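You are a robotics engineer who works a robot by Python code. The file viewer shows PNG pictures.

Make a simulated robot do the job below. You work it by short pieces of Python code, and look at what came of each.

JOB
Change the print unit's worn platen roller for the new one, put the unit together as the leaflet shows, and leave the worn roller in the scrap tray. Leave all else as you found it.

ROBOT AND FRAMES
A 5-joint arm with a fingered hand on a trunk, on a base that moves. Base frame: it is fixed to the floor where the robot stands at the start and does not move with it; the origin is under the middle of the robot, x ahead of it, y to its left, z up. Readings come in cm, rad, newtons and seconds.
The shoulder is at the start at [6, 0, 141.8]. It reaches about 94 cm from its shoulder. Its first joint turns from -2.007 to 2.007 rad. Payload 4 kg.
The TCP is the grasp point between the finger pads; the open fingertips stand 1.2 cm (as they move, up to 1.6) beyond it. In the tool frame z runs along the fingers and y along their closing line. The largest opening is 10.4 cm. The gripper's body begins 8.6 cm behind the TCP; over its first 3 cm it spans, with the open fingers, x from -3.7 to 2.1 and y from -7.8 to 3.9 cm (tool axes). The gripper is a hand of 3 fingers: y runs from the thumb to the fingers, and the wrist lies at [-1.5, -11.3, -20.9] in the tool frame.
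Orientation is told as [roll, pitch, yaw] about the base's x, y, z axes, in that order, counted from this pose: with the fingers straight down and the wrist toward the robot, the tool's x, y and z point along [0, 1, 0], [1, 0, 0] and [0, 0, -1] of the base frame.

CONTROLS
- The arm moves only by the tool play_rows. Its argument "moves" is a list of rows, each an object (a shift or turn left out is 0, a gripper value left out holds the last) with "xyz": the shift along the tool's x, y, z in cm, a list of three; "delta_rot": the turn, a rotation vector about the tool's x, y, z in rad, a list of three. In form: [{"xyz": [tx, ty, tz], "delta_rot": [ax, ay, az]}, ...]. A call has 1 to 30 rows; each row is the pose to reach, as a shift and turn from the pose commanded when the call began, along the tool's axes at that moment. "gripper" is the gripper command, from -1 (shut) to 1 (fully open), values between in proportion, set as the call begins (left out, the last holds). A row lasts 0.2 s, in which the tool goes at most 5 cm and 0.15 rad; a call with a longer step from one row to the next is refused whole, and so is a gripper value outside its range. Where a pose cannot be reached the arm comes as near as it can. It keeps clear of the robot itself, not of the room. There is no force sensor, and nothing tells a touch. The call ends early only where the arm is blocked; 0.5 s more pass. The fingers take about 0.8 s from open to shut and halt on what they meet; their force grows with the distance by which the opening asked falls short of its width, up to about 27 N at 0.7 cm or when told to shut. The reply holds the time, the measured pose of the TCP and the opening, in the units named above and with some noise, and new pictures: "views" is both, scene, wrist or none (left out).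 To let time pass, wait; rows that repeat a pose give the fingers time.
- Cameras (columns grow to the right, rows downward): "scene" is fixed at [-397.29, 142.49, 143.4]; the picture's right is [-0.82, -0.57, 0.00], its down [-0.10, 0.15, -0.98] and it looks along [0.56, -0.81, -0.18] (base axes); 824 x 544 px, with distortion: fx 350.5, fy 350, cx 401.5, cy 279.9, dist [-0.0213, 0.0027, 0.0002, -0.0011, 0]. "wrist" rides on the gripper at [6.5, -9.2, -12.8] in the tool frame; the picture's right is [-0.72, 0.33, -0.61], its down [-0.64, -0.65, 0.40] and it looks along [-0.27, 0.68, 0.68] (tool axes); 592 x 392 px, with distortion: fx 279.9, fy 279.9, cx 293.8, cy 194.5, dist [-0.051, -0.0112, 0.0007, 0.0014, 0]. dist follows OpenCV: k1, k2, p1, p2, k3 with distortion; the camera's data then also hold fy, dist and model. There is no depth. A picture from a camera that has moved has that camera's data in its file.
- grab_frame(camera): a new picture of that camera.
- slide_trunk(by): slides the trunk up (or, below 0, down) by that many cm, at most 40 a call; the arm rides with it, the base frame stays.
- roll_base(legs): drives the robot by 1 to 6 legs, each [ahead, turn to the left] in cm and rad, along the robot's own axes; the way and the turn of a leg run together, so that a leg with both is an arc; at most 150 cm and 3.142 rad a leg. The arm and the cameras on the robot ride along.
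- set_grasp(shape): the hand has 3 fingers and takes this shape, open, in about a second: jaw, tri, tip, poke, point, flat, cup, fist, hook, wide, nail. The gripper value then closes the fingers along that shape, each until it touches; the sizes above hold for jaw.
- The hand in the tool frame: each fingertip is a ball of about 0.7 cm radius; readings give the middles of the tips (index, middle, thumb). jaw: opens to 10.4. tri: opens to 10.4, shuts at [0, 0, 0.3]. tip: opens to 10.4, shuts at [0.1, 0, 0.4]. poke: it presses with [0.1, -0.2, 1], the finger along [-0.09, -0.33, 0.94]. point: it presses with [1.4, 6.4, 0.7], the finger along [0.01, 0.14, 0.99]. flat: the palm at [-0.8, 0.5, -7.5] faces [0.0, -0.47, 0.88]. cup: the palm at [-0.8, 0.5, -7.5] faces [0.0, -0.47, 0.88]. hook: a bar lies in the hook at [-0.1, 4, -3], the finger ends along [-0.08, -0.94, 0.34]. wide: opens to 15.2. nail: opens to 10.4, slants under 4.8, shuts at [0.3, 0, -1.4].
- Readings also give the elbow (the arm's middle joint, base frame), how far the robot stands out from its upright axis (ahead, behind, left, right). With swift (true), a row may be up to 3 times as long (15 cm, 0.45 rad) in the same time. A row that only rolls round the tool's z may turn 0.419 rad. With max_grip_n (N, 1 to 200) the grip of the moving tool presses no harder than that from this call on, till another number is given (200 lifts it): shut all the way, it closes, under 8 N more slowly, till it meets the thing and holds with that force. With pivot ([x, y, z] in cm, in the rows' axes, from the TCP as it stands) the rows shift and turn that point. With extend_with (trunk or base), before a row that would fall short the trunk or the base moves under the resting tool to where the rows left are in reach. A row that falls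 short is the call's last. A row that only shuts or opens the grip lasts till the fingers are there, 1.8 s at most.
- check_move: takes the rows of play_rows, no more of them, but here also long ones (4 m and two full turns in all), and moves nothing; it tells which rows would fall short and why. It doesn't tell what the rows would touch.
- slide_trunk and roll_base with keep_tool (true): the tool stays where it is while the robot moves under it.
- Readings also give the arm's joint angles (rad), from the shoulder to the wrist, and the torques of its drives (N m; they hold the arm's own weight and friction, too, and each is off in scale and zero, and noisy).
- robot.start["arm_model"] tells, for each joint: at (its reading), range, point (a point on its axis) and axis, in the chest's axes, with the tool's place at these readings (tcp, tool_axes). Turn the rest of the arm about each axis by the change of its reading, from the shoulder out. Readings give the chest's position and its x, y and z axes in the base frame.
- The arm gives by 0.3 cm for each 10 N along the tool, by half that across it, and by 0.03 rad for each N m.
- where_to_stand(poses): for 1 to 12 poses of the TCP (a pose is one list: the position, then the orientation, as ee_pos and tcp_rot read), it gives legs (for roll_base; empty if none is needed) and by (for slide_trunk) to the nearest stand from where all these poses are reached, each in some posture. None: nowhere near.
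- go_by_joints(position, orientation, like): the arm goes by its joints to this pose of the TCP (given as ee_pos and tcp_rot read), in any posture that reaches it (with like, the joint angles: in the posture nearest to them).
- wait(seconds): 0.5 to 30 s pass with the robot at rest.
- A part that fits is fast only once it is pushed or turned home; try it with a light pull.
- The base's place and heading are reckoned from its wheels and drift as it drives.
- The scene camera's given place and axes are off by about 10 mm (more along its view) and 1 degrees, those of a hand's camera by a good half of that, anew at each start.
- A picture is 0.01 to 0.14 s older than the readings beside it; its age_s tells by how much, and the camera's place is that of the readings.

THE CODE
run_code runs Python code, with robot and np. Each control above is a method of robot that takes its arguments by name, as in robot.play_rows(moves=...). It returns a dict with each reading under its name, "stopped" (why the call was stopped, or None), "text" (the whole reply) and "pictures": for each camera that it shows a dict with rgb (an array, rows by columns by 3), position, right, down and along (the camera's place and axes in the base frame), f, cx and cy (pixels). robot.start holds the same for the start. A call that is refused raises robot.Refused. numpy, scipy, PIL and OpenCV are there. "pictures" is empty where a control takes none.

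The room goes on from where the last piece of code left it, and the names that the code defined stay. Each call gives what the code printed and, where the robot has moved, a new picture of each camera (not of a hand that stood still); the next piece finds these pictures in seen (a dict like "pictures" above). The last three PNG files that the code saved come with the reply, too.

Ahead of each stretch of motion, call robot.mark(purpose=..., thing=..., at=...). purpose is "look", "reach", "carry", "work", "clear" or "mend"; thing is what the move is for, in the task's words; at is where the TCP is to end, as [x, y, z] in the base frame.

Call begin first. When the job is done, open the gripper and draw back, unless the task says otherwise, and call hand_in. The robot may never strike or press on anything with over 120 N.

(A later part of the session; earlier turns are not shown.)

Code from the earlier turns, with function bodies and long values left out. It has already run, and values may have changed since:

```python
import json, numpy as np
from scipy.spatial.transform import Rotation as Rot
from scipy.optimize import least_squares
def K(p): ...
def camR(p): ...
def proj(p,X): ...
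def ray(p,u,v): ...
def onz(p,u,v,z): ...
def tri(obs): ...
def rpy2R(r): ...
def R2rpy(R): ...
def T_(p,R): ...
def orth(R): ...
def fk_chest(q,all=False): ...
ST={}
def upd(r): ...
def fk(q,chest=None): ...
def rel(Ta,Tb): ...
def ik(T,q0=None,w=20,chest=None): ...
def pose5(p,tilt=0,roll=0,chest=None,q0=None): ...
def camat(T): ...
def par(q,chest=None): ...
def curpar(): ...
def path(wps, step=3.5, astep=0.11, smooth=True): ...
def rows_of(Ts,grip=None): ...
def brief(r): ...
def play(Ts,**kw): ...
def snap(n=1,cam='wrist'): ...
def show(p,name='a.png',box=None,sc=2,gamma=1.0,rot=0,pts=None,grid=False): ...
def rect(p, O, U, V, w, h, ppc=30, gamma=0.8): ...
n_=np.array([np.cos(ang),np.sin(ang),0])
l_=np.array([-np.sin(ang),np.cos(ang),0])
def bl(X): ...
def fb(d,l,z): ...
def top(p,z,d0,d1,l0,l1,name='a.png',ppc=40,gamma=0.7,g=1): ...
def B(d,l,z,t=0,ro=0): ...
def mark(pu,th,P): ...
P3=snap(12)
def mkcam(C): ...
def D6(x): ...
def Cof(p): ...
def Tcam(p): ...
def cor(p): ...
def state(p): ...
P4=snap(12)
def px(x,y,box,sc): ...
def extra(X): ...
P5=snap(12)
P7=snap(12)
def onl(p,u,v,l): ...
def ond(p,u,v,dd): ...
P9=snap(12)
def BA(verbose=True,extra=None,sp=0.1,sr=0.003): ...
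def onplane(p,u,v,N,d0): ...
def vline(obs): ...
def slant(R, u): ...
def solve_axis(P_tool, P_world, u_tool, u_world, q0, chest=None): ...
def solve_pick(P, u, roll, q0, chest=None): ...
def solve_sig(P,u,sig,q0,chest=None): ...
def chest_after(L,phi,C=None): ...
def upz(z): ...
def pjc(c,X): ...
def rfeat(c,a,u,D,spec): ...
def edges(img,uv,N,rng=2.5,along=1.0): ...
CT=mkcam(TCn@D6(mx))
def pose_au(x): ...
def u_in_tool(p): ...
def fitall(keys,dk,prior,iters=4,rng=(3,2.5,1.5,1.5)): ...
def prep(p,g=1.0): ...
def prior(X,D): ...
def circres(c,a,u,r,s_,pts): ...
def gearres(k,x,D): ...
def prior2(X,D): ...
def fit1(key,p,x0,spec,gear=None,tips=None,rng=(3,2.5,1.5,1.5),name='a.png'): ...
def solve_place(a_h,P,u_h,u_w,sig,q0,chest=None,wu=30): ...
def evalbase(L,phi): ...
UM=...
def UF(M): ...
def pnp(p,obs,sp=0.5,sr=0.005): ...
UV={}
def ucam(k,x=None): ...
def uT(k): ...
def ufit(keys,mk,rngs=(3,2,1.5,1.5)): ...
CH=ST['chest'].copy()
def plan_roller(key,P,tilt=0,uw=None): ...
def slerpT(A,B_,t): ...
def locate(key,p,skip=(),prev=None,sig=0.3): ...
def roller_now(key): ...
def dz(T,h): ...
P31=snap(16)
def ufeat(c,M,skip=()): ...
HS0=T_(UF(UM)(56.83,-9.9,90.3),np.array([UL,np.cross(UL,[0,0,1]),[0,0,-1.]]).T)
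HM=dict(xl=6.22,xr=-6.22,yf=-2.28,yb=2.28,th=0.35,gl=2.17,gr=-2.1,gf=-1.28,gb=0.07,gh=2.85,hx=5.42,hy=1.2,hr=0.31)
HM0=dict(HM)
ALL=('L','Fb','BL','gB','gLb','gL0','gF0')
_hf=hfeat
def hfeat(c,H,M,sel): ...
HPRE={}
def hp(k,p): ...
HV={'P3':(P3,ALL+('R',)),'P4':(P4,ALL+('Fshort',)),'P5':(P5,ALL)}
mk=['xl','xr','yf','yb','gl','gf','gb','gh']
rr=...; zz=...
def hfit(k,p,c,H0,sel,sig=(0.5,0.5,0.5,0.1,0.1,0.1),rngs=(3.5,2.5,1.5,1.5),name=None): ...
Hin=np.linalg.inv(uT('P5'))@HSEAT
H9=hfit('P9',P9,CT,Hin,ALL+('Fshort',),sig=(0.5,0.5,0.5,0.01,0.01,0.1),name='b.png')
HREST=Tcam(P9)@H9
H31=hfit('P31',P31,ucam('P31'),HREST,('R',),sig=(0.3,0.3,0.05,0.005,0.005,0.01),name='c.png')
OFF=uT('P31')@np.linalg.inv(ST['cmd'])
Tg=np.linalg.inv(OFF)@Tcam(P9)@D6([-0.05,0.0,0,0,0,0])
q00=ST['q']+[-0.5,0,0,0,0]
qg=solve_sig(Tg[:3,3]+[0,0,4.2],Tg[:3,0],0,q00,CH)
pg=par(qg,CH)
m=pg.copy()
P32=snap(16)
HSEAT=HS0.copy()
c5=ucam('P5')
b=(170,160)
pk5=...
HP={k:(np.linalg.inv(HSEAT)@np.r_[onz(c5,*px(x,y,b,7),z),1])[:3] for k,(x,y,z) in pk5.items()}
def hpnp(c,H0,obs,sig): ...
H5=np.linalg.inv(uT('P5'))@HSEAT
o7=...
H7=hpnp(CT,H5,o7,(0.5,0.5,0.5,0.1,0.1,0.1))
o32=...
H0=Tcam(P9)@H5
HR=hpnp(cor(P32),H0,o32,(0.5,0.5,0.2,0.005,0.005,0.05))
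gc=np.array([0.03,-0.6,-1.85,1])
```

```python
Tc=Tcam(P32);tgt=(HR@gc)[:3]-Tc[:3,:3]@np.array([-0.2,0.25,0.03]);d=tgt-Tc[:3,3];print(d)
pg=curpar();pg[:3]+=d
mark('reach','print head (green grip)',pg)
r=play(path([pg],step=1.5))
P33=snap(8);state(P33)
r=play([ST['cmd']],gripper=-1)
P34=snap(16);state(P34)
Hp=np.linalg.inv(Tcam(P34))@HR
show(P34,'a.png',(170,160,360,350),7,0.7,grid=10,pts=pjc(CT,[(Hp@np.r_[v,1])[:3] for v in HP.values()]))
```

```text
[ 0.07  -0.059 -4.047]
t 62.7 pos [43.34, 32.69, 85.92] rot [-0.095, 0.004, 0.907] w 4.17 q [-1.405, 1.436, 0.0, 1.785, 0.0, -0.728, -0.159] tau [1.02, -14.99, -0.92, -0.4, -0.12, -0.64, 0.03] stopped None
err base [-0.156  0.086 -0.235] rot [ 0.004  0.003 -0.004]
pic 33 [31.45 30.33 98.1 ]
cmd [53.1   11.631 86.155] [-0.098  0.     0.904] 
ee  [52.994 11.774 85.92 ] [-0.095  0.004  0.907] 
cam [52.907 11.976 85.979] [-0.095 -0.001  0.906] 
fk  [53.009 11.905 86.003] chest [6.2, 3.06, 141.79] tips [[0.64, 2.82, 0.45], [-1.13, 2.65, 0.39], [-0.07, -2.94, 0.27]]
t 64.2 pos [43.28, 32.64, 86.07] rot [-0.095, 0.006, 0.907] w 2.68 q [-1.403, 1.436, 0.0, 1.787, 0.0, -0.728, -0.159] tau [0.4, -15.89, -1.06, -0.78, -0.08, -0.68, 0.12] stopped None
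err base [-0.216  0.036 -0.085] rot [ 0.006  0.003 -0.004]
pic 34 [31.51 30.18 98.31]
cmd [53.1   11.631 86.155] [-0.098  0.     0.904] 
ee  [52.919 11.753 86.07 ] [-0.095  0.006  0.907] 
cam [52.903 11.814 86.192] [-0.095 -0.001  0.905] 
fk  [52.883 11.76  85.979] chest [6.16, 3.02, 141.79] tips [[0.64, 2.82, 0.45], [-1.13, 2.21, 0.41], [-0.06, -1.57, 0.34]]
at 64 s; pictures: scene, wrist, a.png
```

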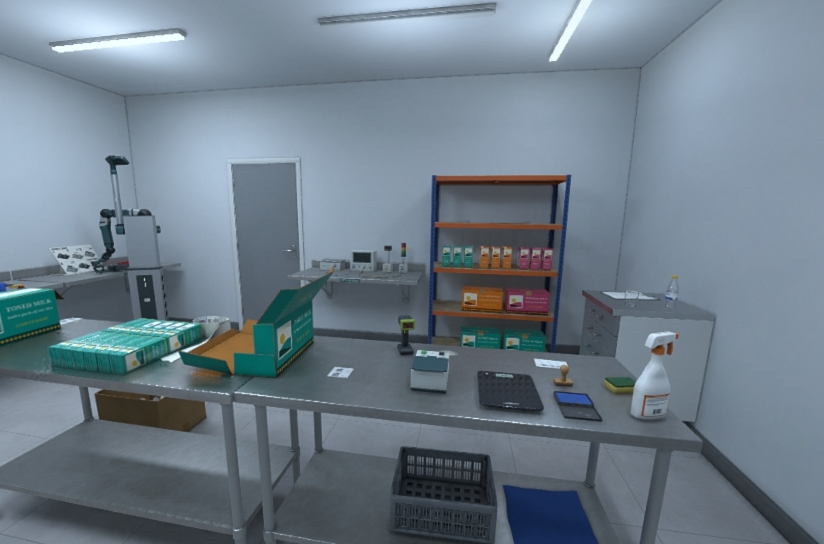

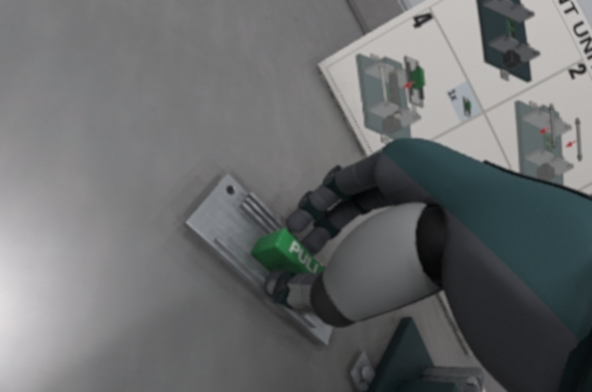

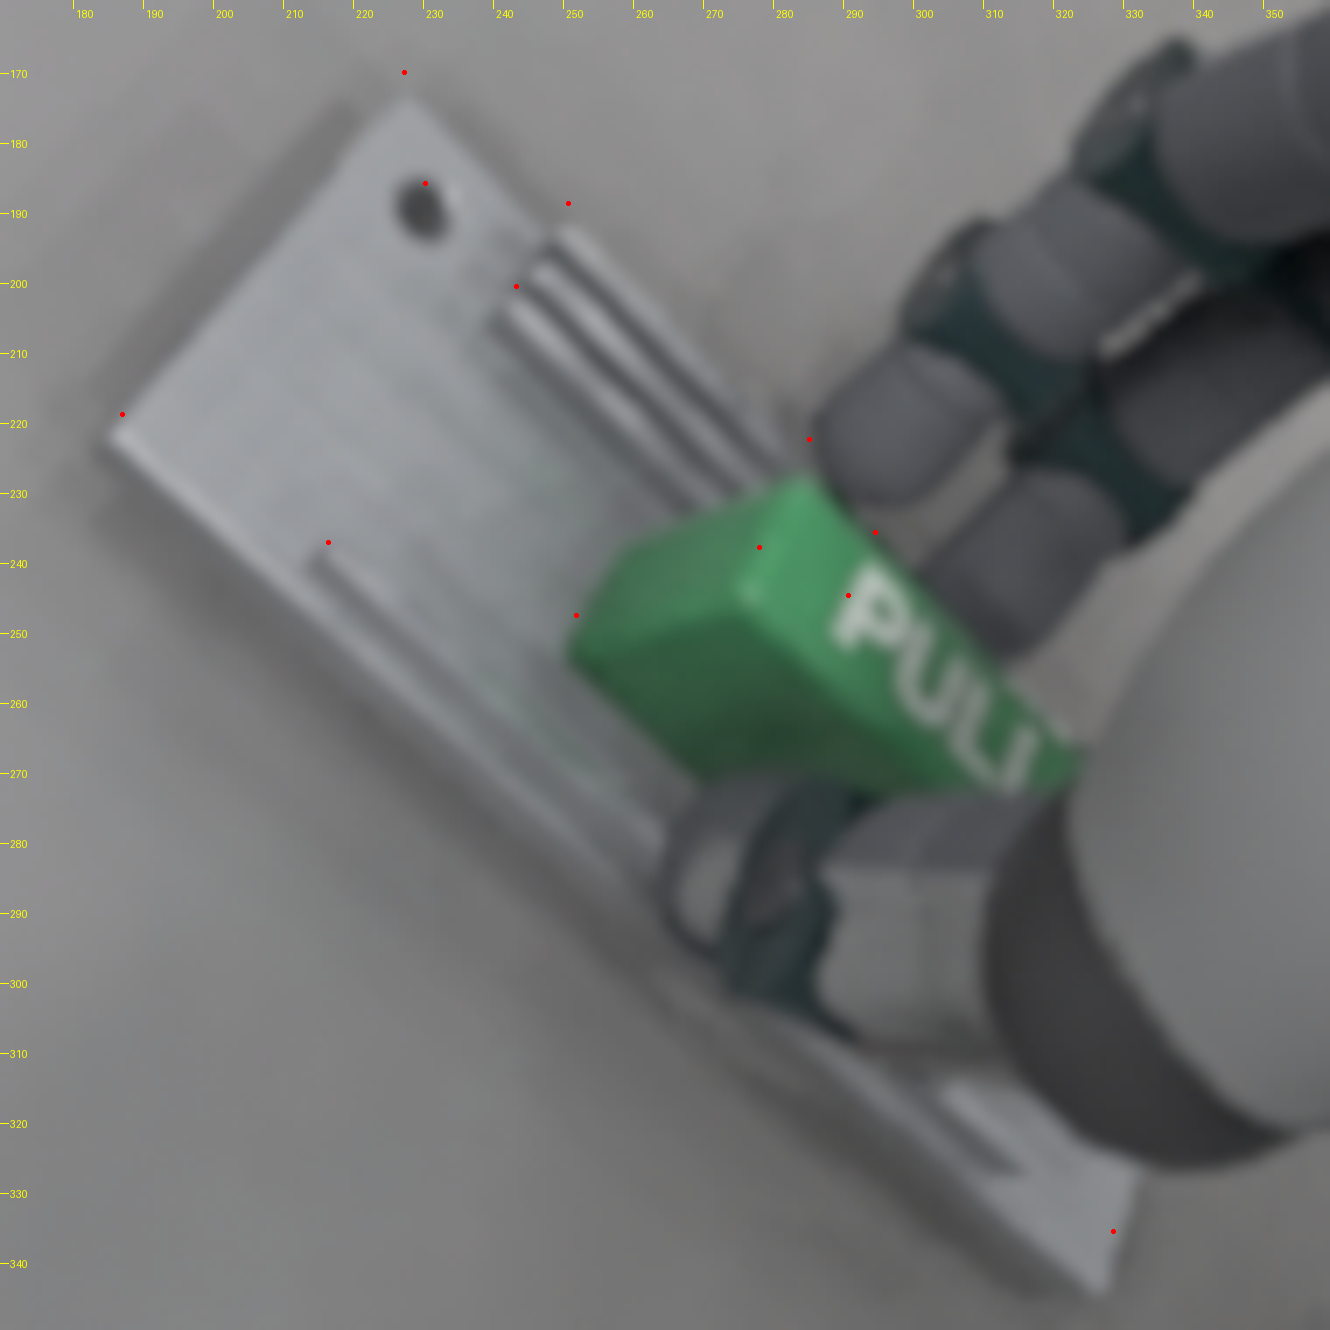

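```python
o34={k:px(x,y,b,7) for k,(x,y) in {'FL':(110,437),'BL':(407,92),'hole':(425,207),'fin3':(565,233),'fin1':(513,312),'rib':(315,566),'FR':(1104,1294),'gBL':(803,475),'gFL':(750,592),'g0':(566,652),'Pb':(836,640),'Pt':(866,570)}.items()}
H34=hpnp(CT,Hp,o34,(0.6,0.6,0.3,0.02,0.02,0.1));print(H34@gc,H34[:3,:3])
Tc=Tcam(P34);want=np.array([-0.2,0.25,0.42]);d=Tc[:3,:3]@((H34@gc)[:3]-want);print(d)
HR=Tc@H34
pg=curpar();pg[:3]+=d;pg[2]=max(pg[2],curpar()[2]+0.38)
mark('mend','print head (grip a little higher)',pg)
r=play(path([pg]),gripper=-0.25)
P35=snap(8);state(P35)
r=play([ST['cmd']],gripper=-1)
P36=snap(16);state(P36)
Hp=np.linalg.inv(Tcam(P36))@HR
show(P36,'a.png',(170,160,360,350),7,0.7,grid=10,pts=pjc(CT,[(Hp@np.r_[v,1])[:3] for v in HP.values()]))
```

```text
dx [-0.072 -0.42  -0.066 -0.009 -0.003  0.03 ] sd [0.021 0.029 0.043 0.008 0.005 0.003] res {'FL': 0.4, 'BL': 0.5, 'hole': 0.1, 'fin3': 0.7, 'fin1': 0.4, 'rib': 0.6, 'FR': 0.2, 'gBL': 0.3, 'gFL': 0.9, 'g0': 0.4, 'Pb': 0.5, 'Pt': 0.5}
[-0.181 -0.241 -0.008  1.   ] [[ 0.995 -0.032  0.092]
 [ 0.032  0.999  0.009]
 [-0.092 -0.006  0.996]]
[-0.35  -0.35   0.423]
t 64.9 pos [42.82, 32.31, 86.33] rot [-0.095, 0.004, 0.907] w 3.49 q [-1.403, 1.424, 0.0, 1.813, 0.0, -0.745, -0.159] tau [0.59, -15.1, -0.52, -0.54, -0.18, -0.57, 0.12] stopped None
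err base [-0.325  0.057 -0.248] rot [ 0.004  0.003 -0.004]
pic 35 [31.09 29.78 98.5 ]
cmd [52.636 11.457 86.578] [-0.098  0.     0.904] 
ee  [52.363 11.644 86.33 ] [-0.095  0.004  0.907] 
cam [52.369 11.6   86.401] [-0.097 -0.001  0.906] 
fk  [52.471 11.601 86.414] chest [6.17, 3.02, 141.79] tips [[0.64, 2.63, 0.42], [-1.1, 2.6, 0.42], [0.02, -2.51, 0.3]]
t 67.0 pos [42.86, 32.3, 86.31] rot [-0.095, 0.004, 0.907] w 0.89 q [-1.403, 1.426, 0.0, 1.813, 0.0, -0.745, -0.159] tau [1.12, -16.17, -0.9, -0.3, -0.11, -0.78, 0.06] stopped None
err base [-0.285  0.047 -0.268] rot [ 0.004  0.003 -0.004]
pic 36 [31.13 29.78 98.47]
cmd [52.636 11.457 86.578] [-0.098  0.     0.904] 
ee  [52.396 11.618 86.31 ] [-0.095  0.004  0.907] 
cam [52.403 11.575 86.37 ] [-0.098 -0.001  0.906] 
fk  [52.384 11.577 86.322] chest [6.18, 3.04, 141.79] tips [[1.47, 1.0, 0.29], [-1.08, 1.44, 0.43], [-0.11, -1.09, 0.36]]
at 67 s; pictures: scene, wrist, a.png
```

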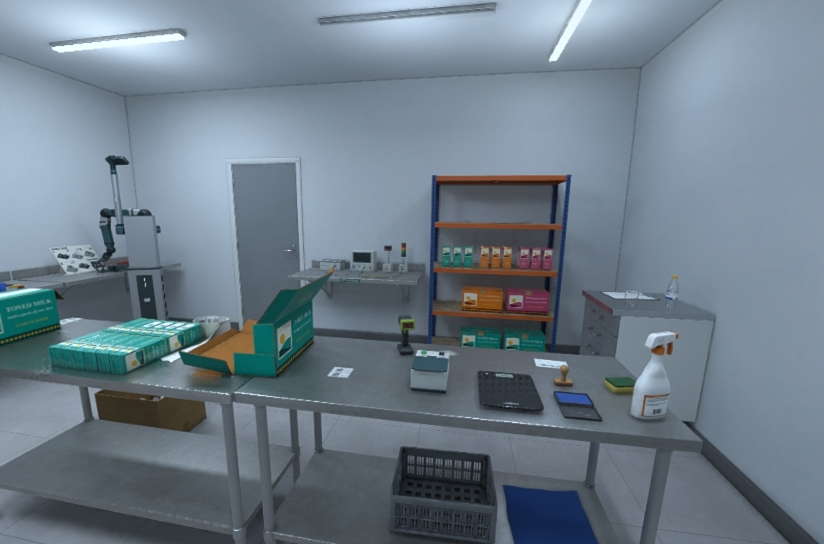

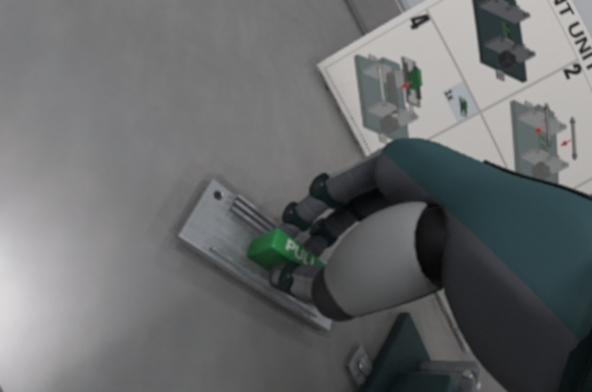

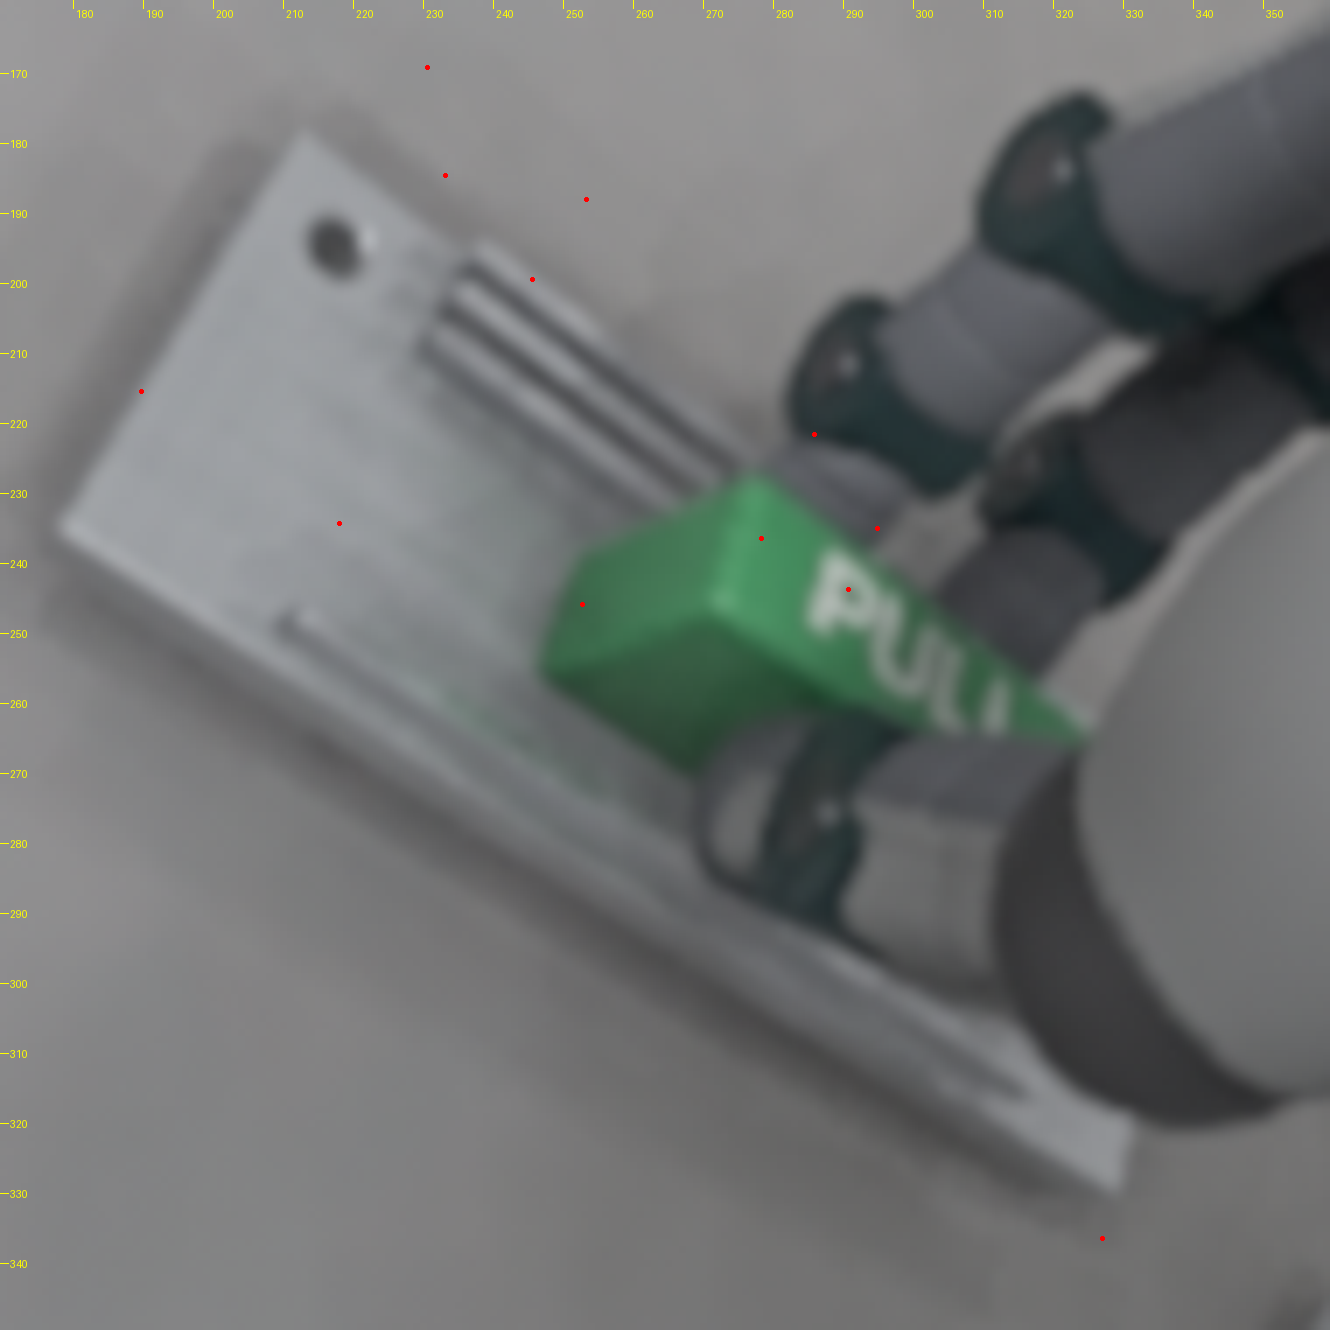

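```python
pg=curpar();pg[2]+=0.1
mark('mend','print head (square it in the fingers)',pg)
r=play(path([pg]),gripper=-0.42)
print(r['fingertips'])
P37=snap(8)
r=play([ST['cmd']],gripper=-0.82)
P38=snap(16);state(P38)
Hp=np.linalg.inv(Tcam(P38))@HR
show(P37,'b.png',(170,160,360,350),4,0.7,grid=10)
show(P38,'a.png',(170,160,360,350),7,0.7,grid=10,pts=pjc(CT,[(Hp@np.r_[v,1])[:3] for v in HP.values()]))
```

```text
t 67.6 pos [42.86, 32.44, 86.43] rot [-0.095, 0.004, 0.907] w 1.43 q [-1.405, 1.421, 0.0, 1.817, 0.0, -0.744, -0.159] tau [-0.01, -16.09, -0.52, -0.26, -0.16, -0.72, 0.11] stopped None
err base [-0.285  0.187 -0.248] rot [ 0.004  0.003 -0.004]
[[1.37, 1.21, 0.33], [-1.05, 1.72, 0.36], [-0.12, -1.41, 0.29]]
pic 37 [31.121 29.868 98.759]
t 69.1 pos [42.85, 32.44, 86.42] rot [-0.095, 0.004, 0.907] w 1.27 q [-1.405, 1.421, 0.0, 1.815, 0.0, -0.744, -0.159] tau [0.55, -15.73, -0.78, -0.25, -0.09, -0.86, 0.09] stopped None
err base [-0.295  0.187 -0.258] rot [ 0.004  0.003 -0.004]
pic 38 [31.12 29.87 98.72]
cmd [52.636 11.457 86.678] [-0.098  0.     0.904] 
ee  [52.444 11.75  86.42 ] [-0.095  0.004  0.907] 
cam [52.416 11.693 86.599] [-0.095 -0.001  0.906] 
fk  [52.494 11.708 86.516] chest [6.19, 3.04, 141.79] tips [[0.53, 1.13, 0.3], [-1.15, 1.2, 0.42], [0.1, -1.19, 0.17]]
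at 69 s; pictures: scene, wrist, b.png, a.png
```

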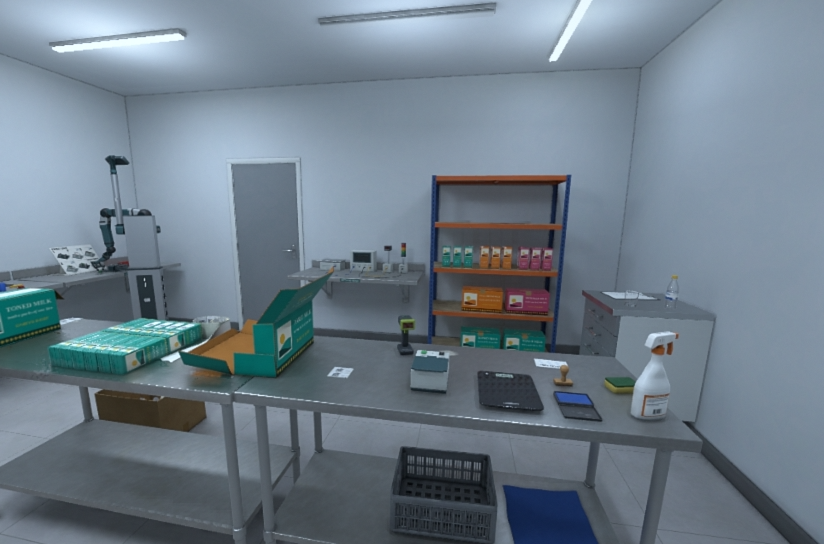

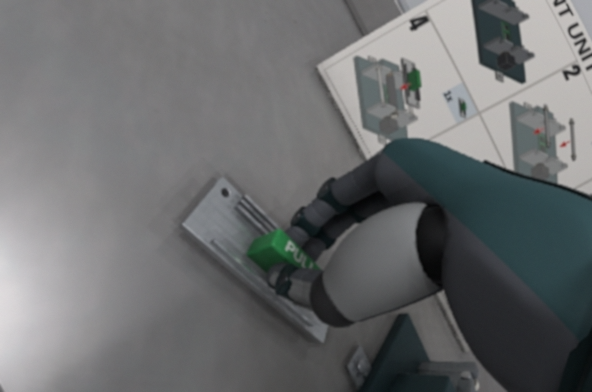

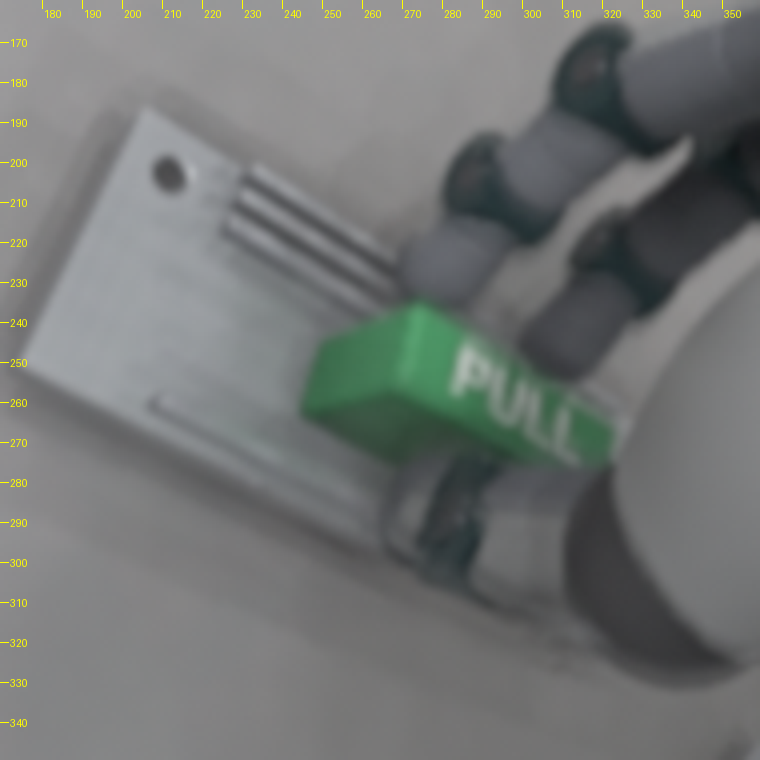

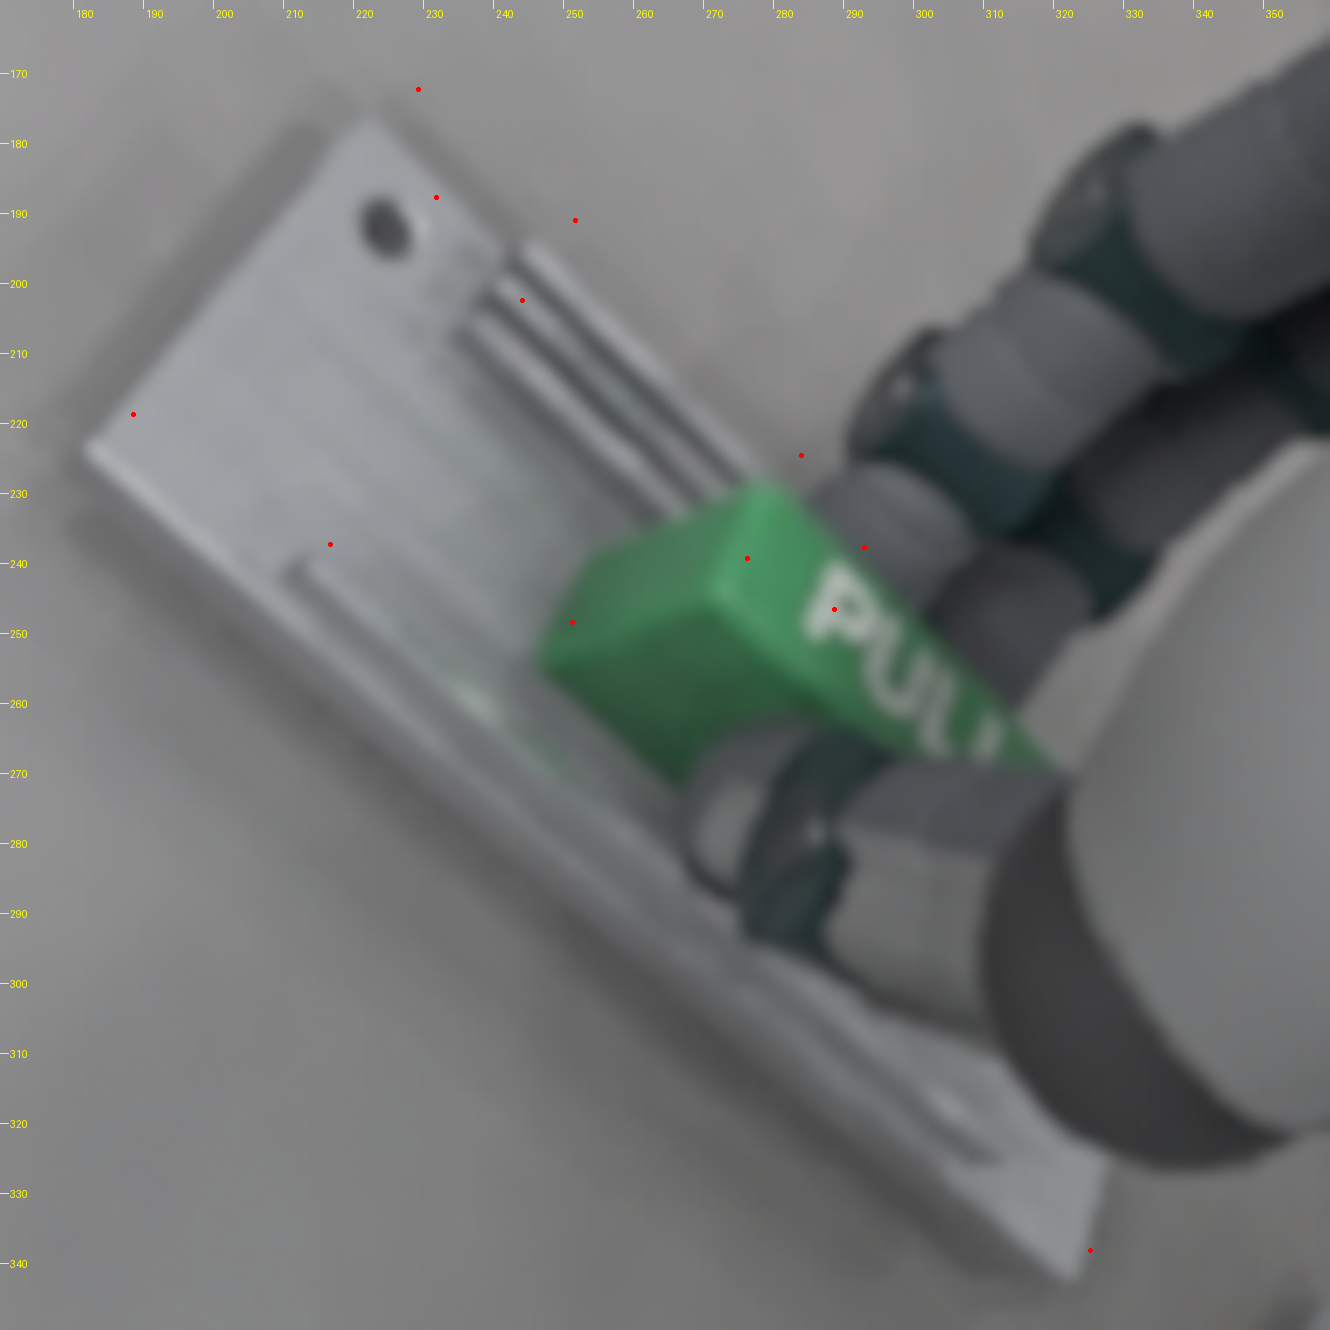

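```python
o38={k:px(x,y,b,7) for k,(x,y) in {'FL':(85,449),'BL':(369,116),'hole':(387,228),'fin3':(527,247),'fin1':(478,325),'rib':(295,575),'FR':(1074,1280),'gBL':(766,478),'gFL':(722,590),'g0':(537,660),'Pb':(812,632),'Pt':(835,565)}.items()}
H38=hpnp(CT,Hp,o38,(0.6,0.6,0.3,0.02,0.02,0.1));print(H38@gc,H38[:3,:3])
pg=curpar();pg[2]=90
mark('carry','print head (back on to its pins)',fb(56.2,-9.9,92.5))
m=pg.copy();m[2]=87.6
r=play([pose5(m[:3],m[3],m[4])[0]]+path([pg],step=1.8)[-1:])
P39=snap(16);state(P39)
show(P39,'a.png',(170,160,360,350),7,0.7,grid=10,pts=pjc(CT,[(H38@np.r_[v,1])[:3] for v in HP.values()]))
```

```text
dx [ 0.137 -0.455  0.081  0.052  0.006 -0.014] sd [0.019 0.028 0.039 0.008 0.005 0.003] res {'FL': 0.2, 'BL': 0.2, 'hole': 0.4, 'fin3': 0.5, 'fin1': 0.4, 'rib': 1.1, 'FR': 0.0, 'gBL': 0.7, 'gFL': 1.1, 'g0': 0.6, 'Pb': 0.5, 'Pt': 0.6}
[-0.124 -0.108  0.452  1.   ] [[ 0.995 -0.014  0.099]
 [ 0.019  0.999 -0.042]
 [-0.098  0.044  0.994]]
t 70.0 pos [42.68, 32.45, 89.75] rot [-0.093, 0.002, 0.908] w 1.16 q [-1.407, 1.321, 0.0, 1.909, 0.0, -0.74, -0.155] tau [0.58, -15.65, -0.9, -0.82, -0.08, -0.79, 0.16] stopped None
err base [-0.465  0.197 -0.25 ] rot [ 0.002  0.005 -0.004]
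pic 39 [ 31.03  29.79 102.17]
cmd [52.636 11.457 90.   ] [-0.098  0.     0.904] 
ee  [52.294 11.829 89.75 ] [-0.093  0.002  0.908] 
cam [52.324 11.684 90.066] [-0.095 -0.003  0.907] 
fk  [52.41  11.79  89.933] chest [6.19, 3.04, 141.78] tips [[0.62, 1.08, 0.31], [-1.15, 1.2, 0.42], [0.07, -1.28, 0.15]]
at 70 s; pictures: scene, wrist, a.png
```

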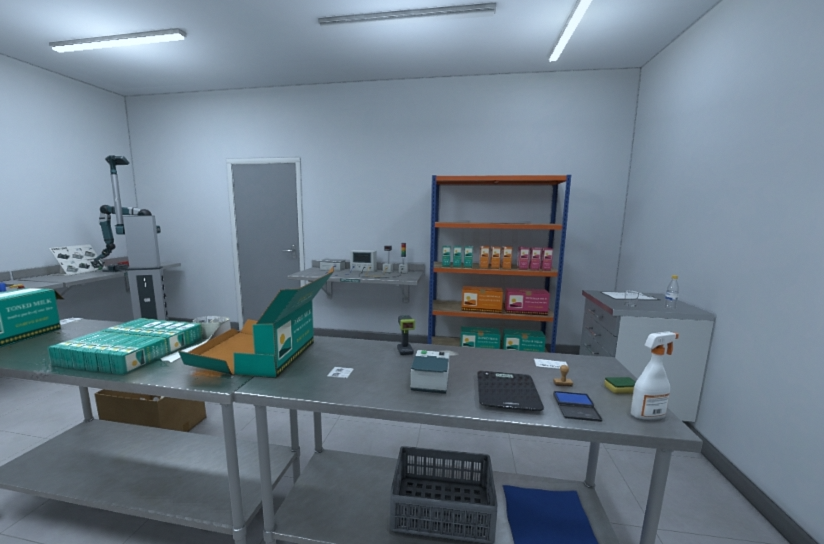

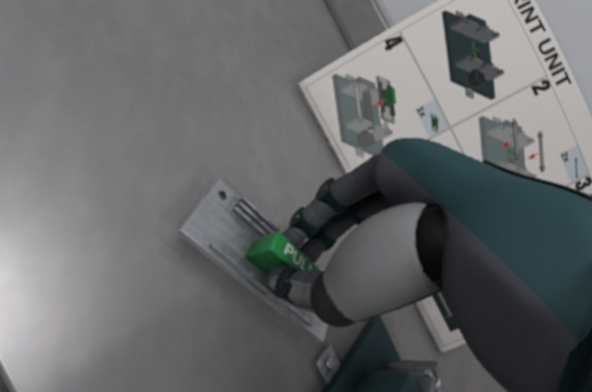

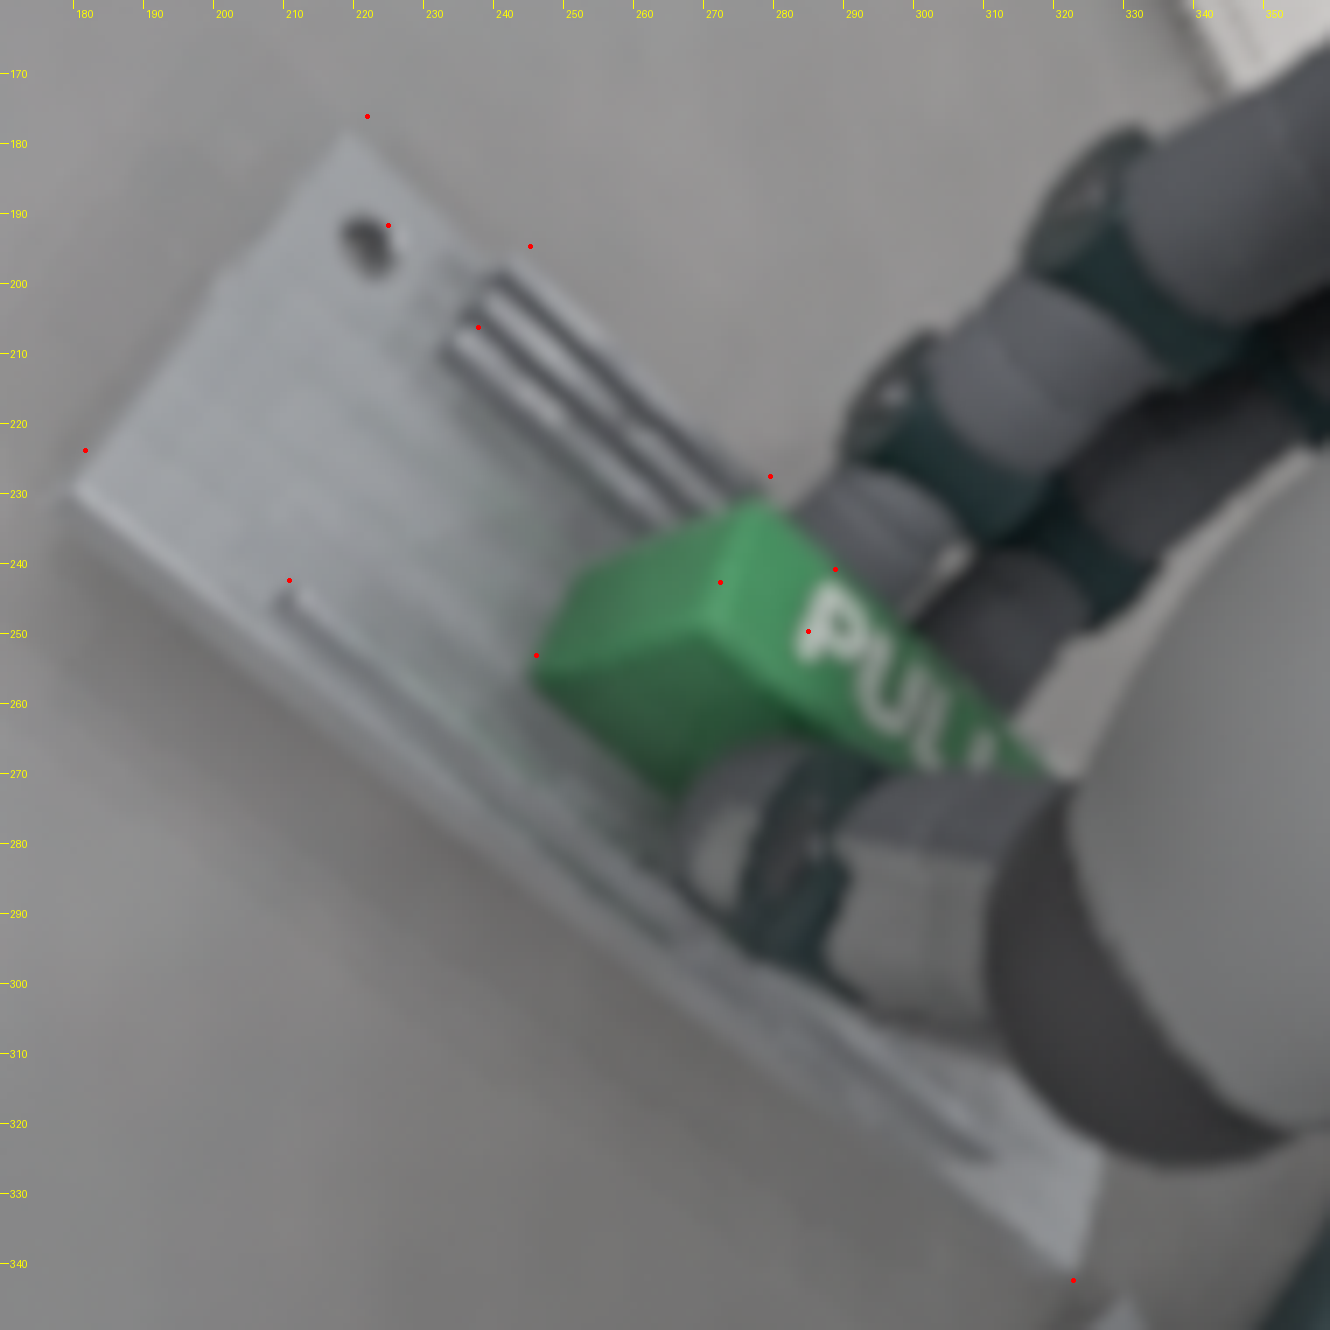

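```python
o39={k:px(x,y,b,7) for k,(x,y) in {'FL':(72,490),'BL':(349,130),'hole':(369,245),'fin3':(513,258),'fin1':(459,342),'rib':(284,603),'FR':(1076,1272),'gBL':(758,497),'gFL':(707,622),'g0':(529,678),'Pb':(803,655),'Pt':(828,588)}.items()}
H39=hpnp(CT,H38,o39,(0.6,0.6,0.6,0.2,0.1,0.1));print(H39@gc,H39[:3,:3])
def plan_head(Off,Hin,h,dxy=(0,0),verbose=True):
    Ht=np.linalg.inv(Off)@HSEAT;Ht=Ht.copy();Ht[:3,3]+=np.array([0,0,h])+dxy[0]*n_+dxy[1]*l_
    pc=np.array([0,1.4,0.35,1])
    def f(q):
        H=fk(q,CH)@Hin;e=Rot.from_matrix(Ht[:3,:3].T@H[:3,:3]).as_rotvec()
        return np.r_[30*(H@pc-Ht@pc)[:3],e*np.array([5,12,40])]
    q=least_squares(f,np.array([-0.92,1.2,1.95,-0.7,-0.16]),xtol=1e-12,ftol=1e-12).x;T=fk(q,CH)
    if verbose: print('q',q,'cmd',bl(T[:3,3]),'rot err',Rot.from_matrix(Ht[:3,:3].T@(T@Hin)[:3,:3]).as_rotvec())
    return T,q
OFF=uT('P27')@np.linalg.inv(T_(fb(56.912,-10.335,90.417),rpy2R([-0.091,0.057,0.424])))
T,q=plan_head(OFF,H39,3.5)
```

```text
dx [-0.018 -0.084  0.045 -0.019  0.001 -0.035] sd [0.023 0.033 0.044 0.008 0.005 0.004] res {'FL': 0.6, 'BL': 0.3, 'hole': 0.4, 'fin3': 0.4, 'fin1': 1.0, 'rib': 1.4, 'FR': 0.1, 'gBL': 0.3, 'gFL': 1.9, 'g0': 0.6, 'Pb': 0.4, 'Pt': 0.2}
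[-0.157 -0.23   0.508  1.   ] [[ 0.995  0.018  0.1  ]
 [-0.016  1.    -0.023]
 [-0.1    0.021  0.995]]
q [-0.916  1.153  2.02  -0.71  -0.15 ] cmd [ 56.755 -10.351  95.956] rot err [-0.004  0.005 -0.   ]
at 70 s; pictures: none, as the robot has not moved
```

```python
T1,q1=plan_head(OFF,H39,3.5);T2,q2=plan_head(OFF,H39,1.9)
p1=par(q1,CH);p2=par(q2,CH)
m=curpar();m[:3]=fb(53.2,8.5,95.5);m2=p1.copy();m2[:3]+=2.0*l_
Ts=path([m,m2,p1],step=3.0)+[slerpT(T1,T2,0.6),T2]
r=play(Ts)
P40=snap(16);state(P40)
locate('P40',P40,('sf','li_f','lo_f','li_b','lo_b','rod2'),'P27')
show(P40,'a.png',(170,160,360,350),7,0.7,grid=10,pts=pjc(CT,[(H39@np.r_[v,1])[:3] for v in HP.values()]))
show(P40,'b.png',(30,100,400,392),3.5,0.7,pts=ufeat(ucam('P40'),UM,UV['P40'][3])[0])
```

```text
q [-0.916  1.153  2.02  -0.71  -0.15 ] cmd [ 56.755 -10.351  95.956] rot err [-0.004  0.005 -0.   ]
q [-0.916  1.201  1.985 -0.722 -0.15 ] cmd [ 56.755 -10.351  94.356] rot err [-0.004  0.005 -0.   ]
t 72.7 pos [55.69, 14.3, 94.18] rot [-0.09, -0.02, 0.414] w 1.12 q [-0.922, 1.204, 0.0, 1.981, 0.0, -0.714, -0.145] tau [0.36, -15.79, -0.94, -1.1, -0.18, -0.77, 0.08] stopped None
err base [-0.247  0.183 -0.176] rot [ 0.006  0.004 -0.003]
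pic 40 [ 43.92  17.47 106.27]
cmd [ 56.755 -10.351  94.356] [-0.094 -0.027  0.412] 
ee  [ 56.606 -10.082  94.18 ] [-0.09  -0.02   0.414] 
cam [ 56.588 -10.106  94.349] [-0.091 -0.025  0.411] 
fk  [ 56.542 -10.119  94.144] chest [6.19, 3.02, 141.79] tips [[0.62, 1.08, 0.31], [-1.07, 1.06, 0.45], [-0.12, -1.31, 0.31]]
P40 [ 0.402 -0.193 -0.091  0.002 -0.001 -0.005] sd [0.008 0.008 0.012] tcp [56.4   -9.693 94.398] n 65 rms 0.18
at 73 s; pictures: scene, wrist, a.png, b.png
```

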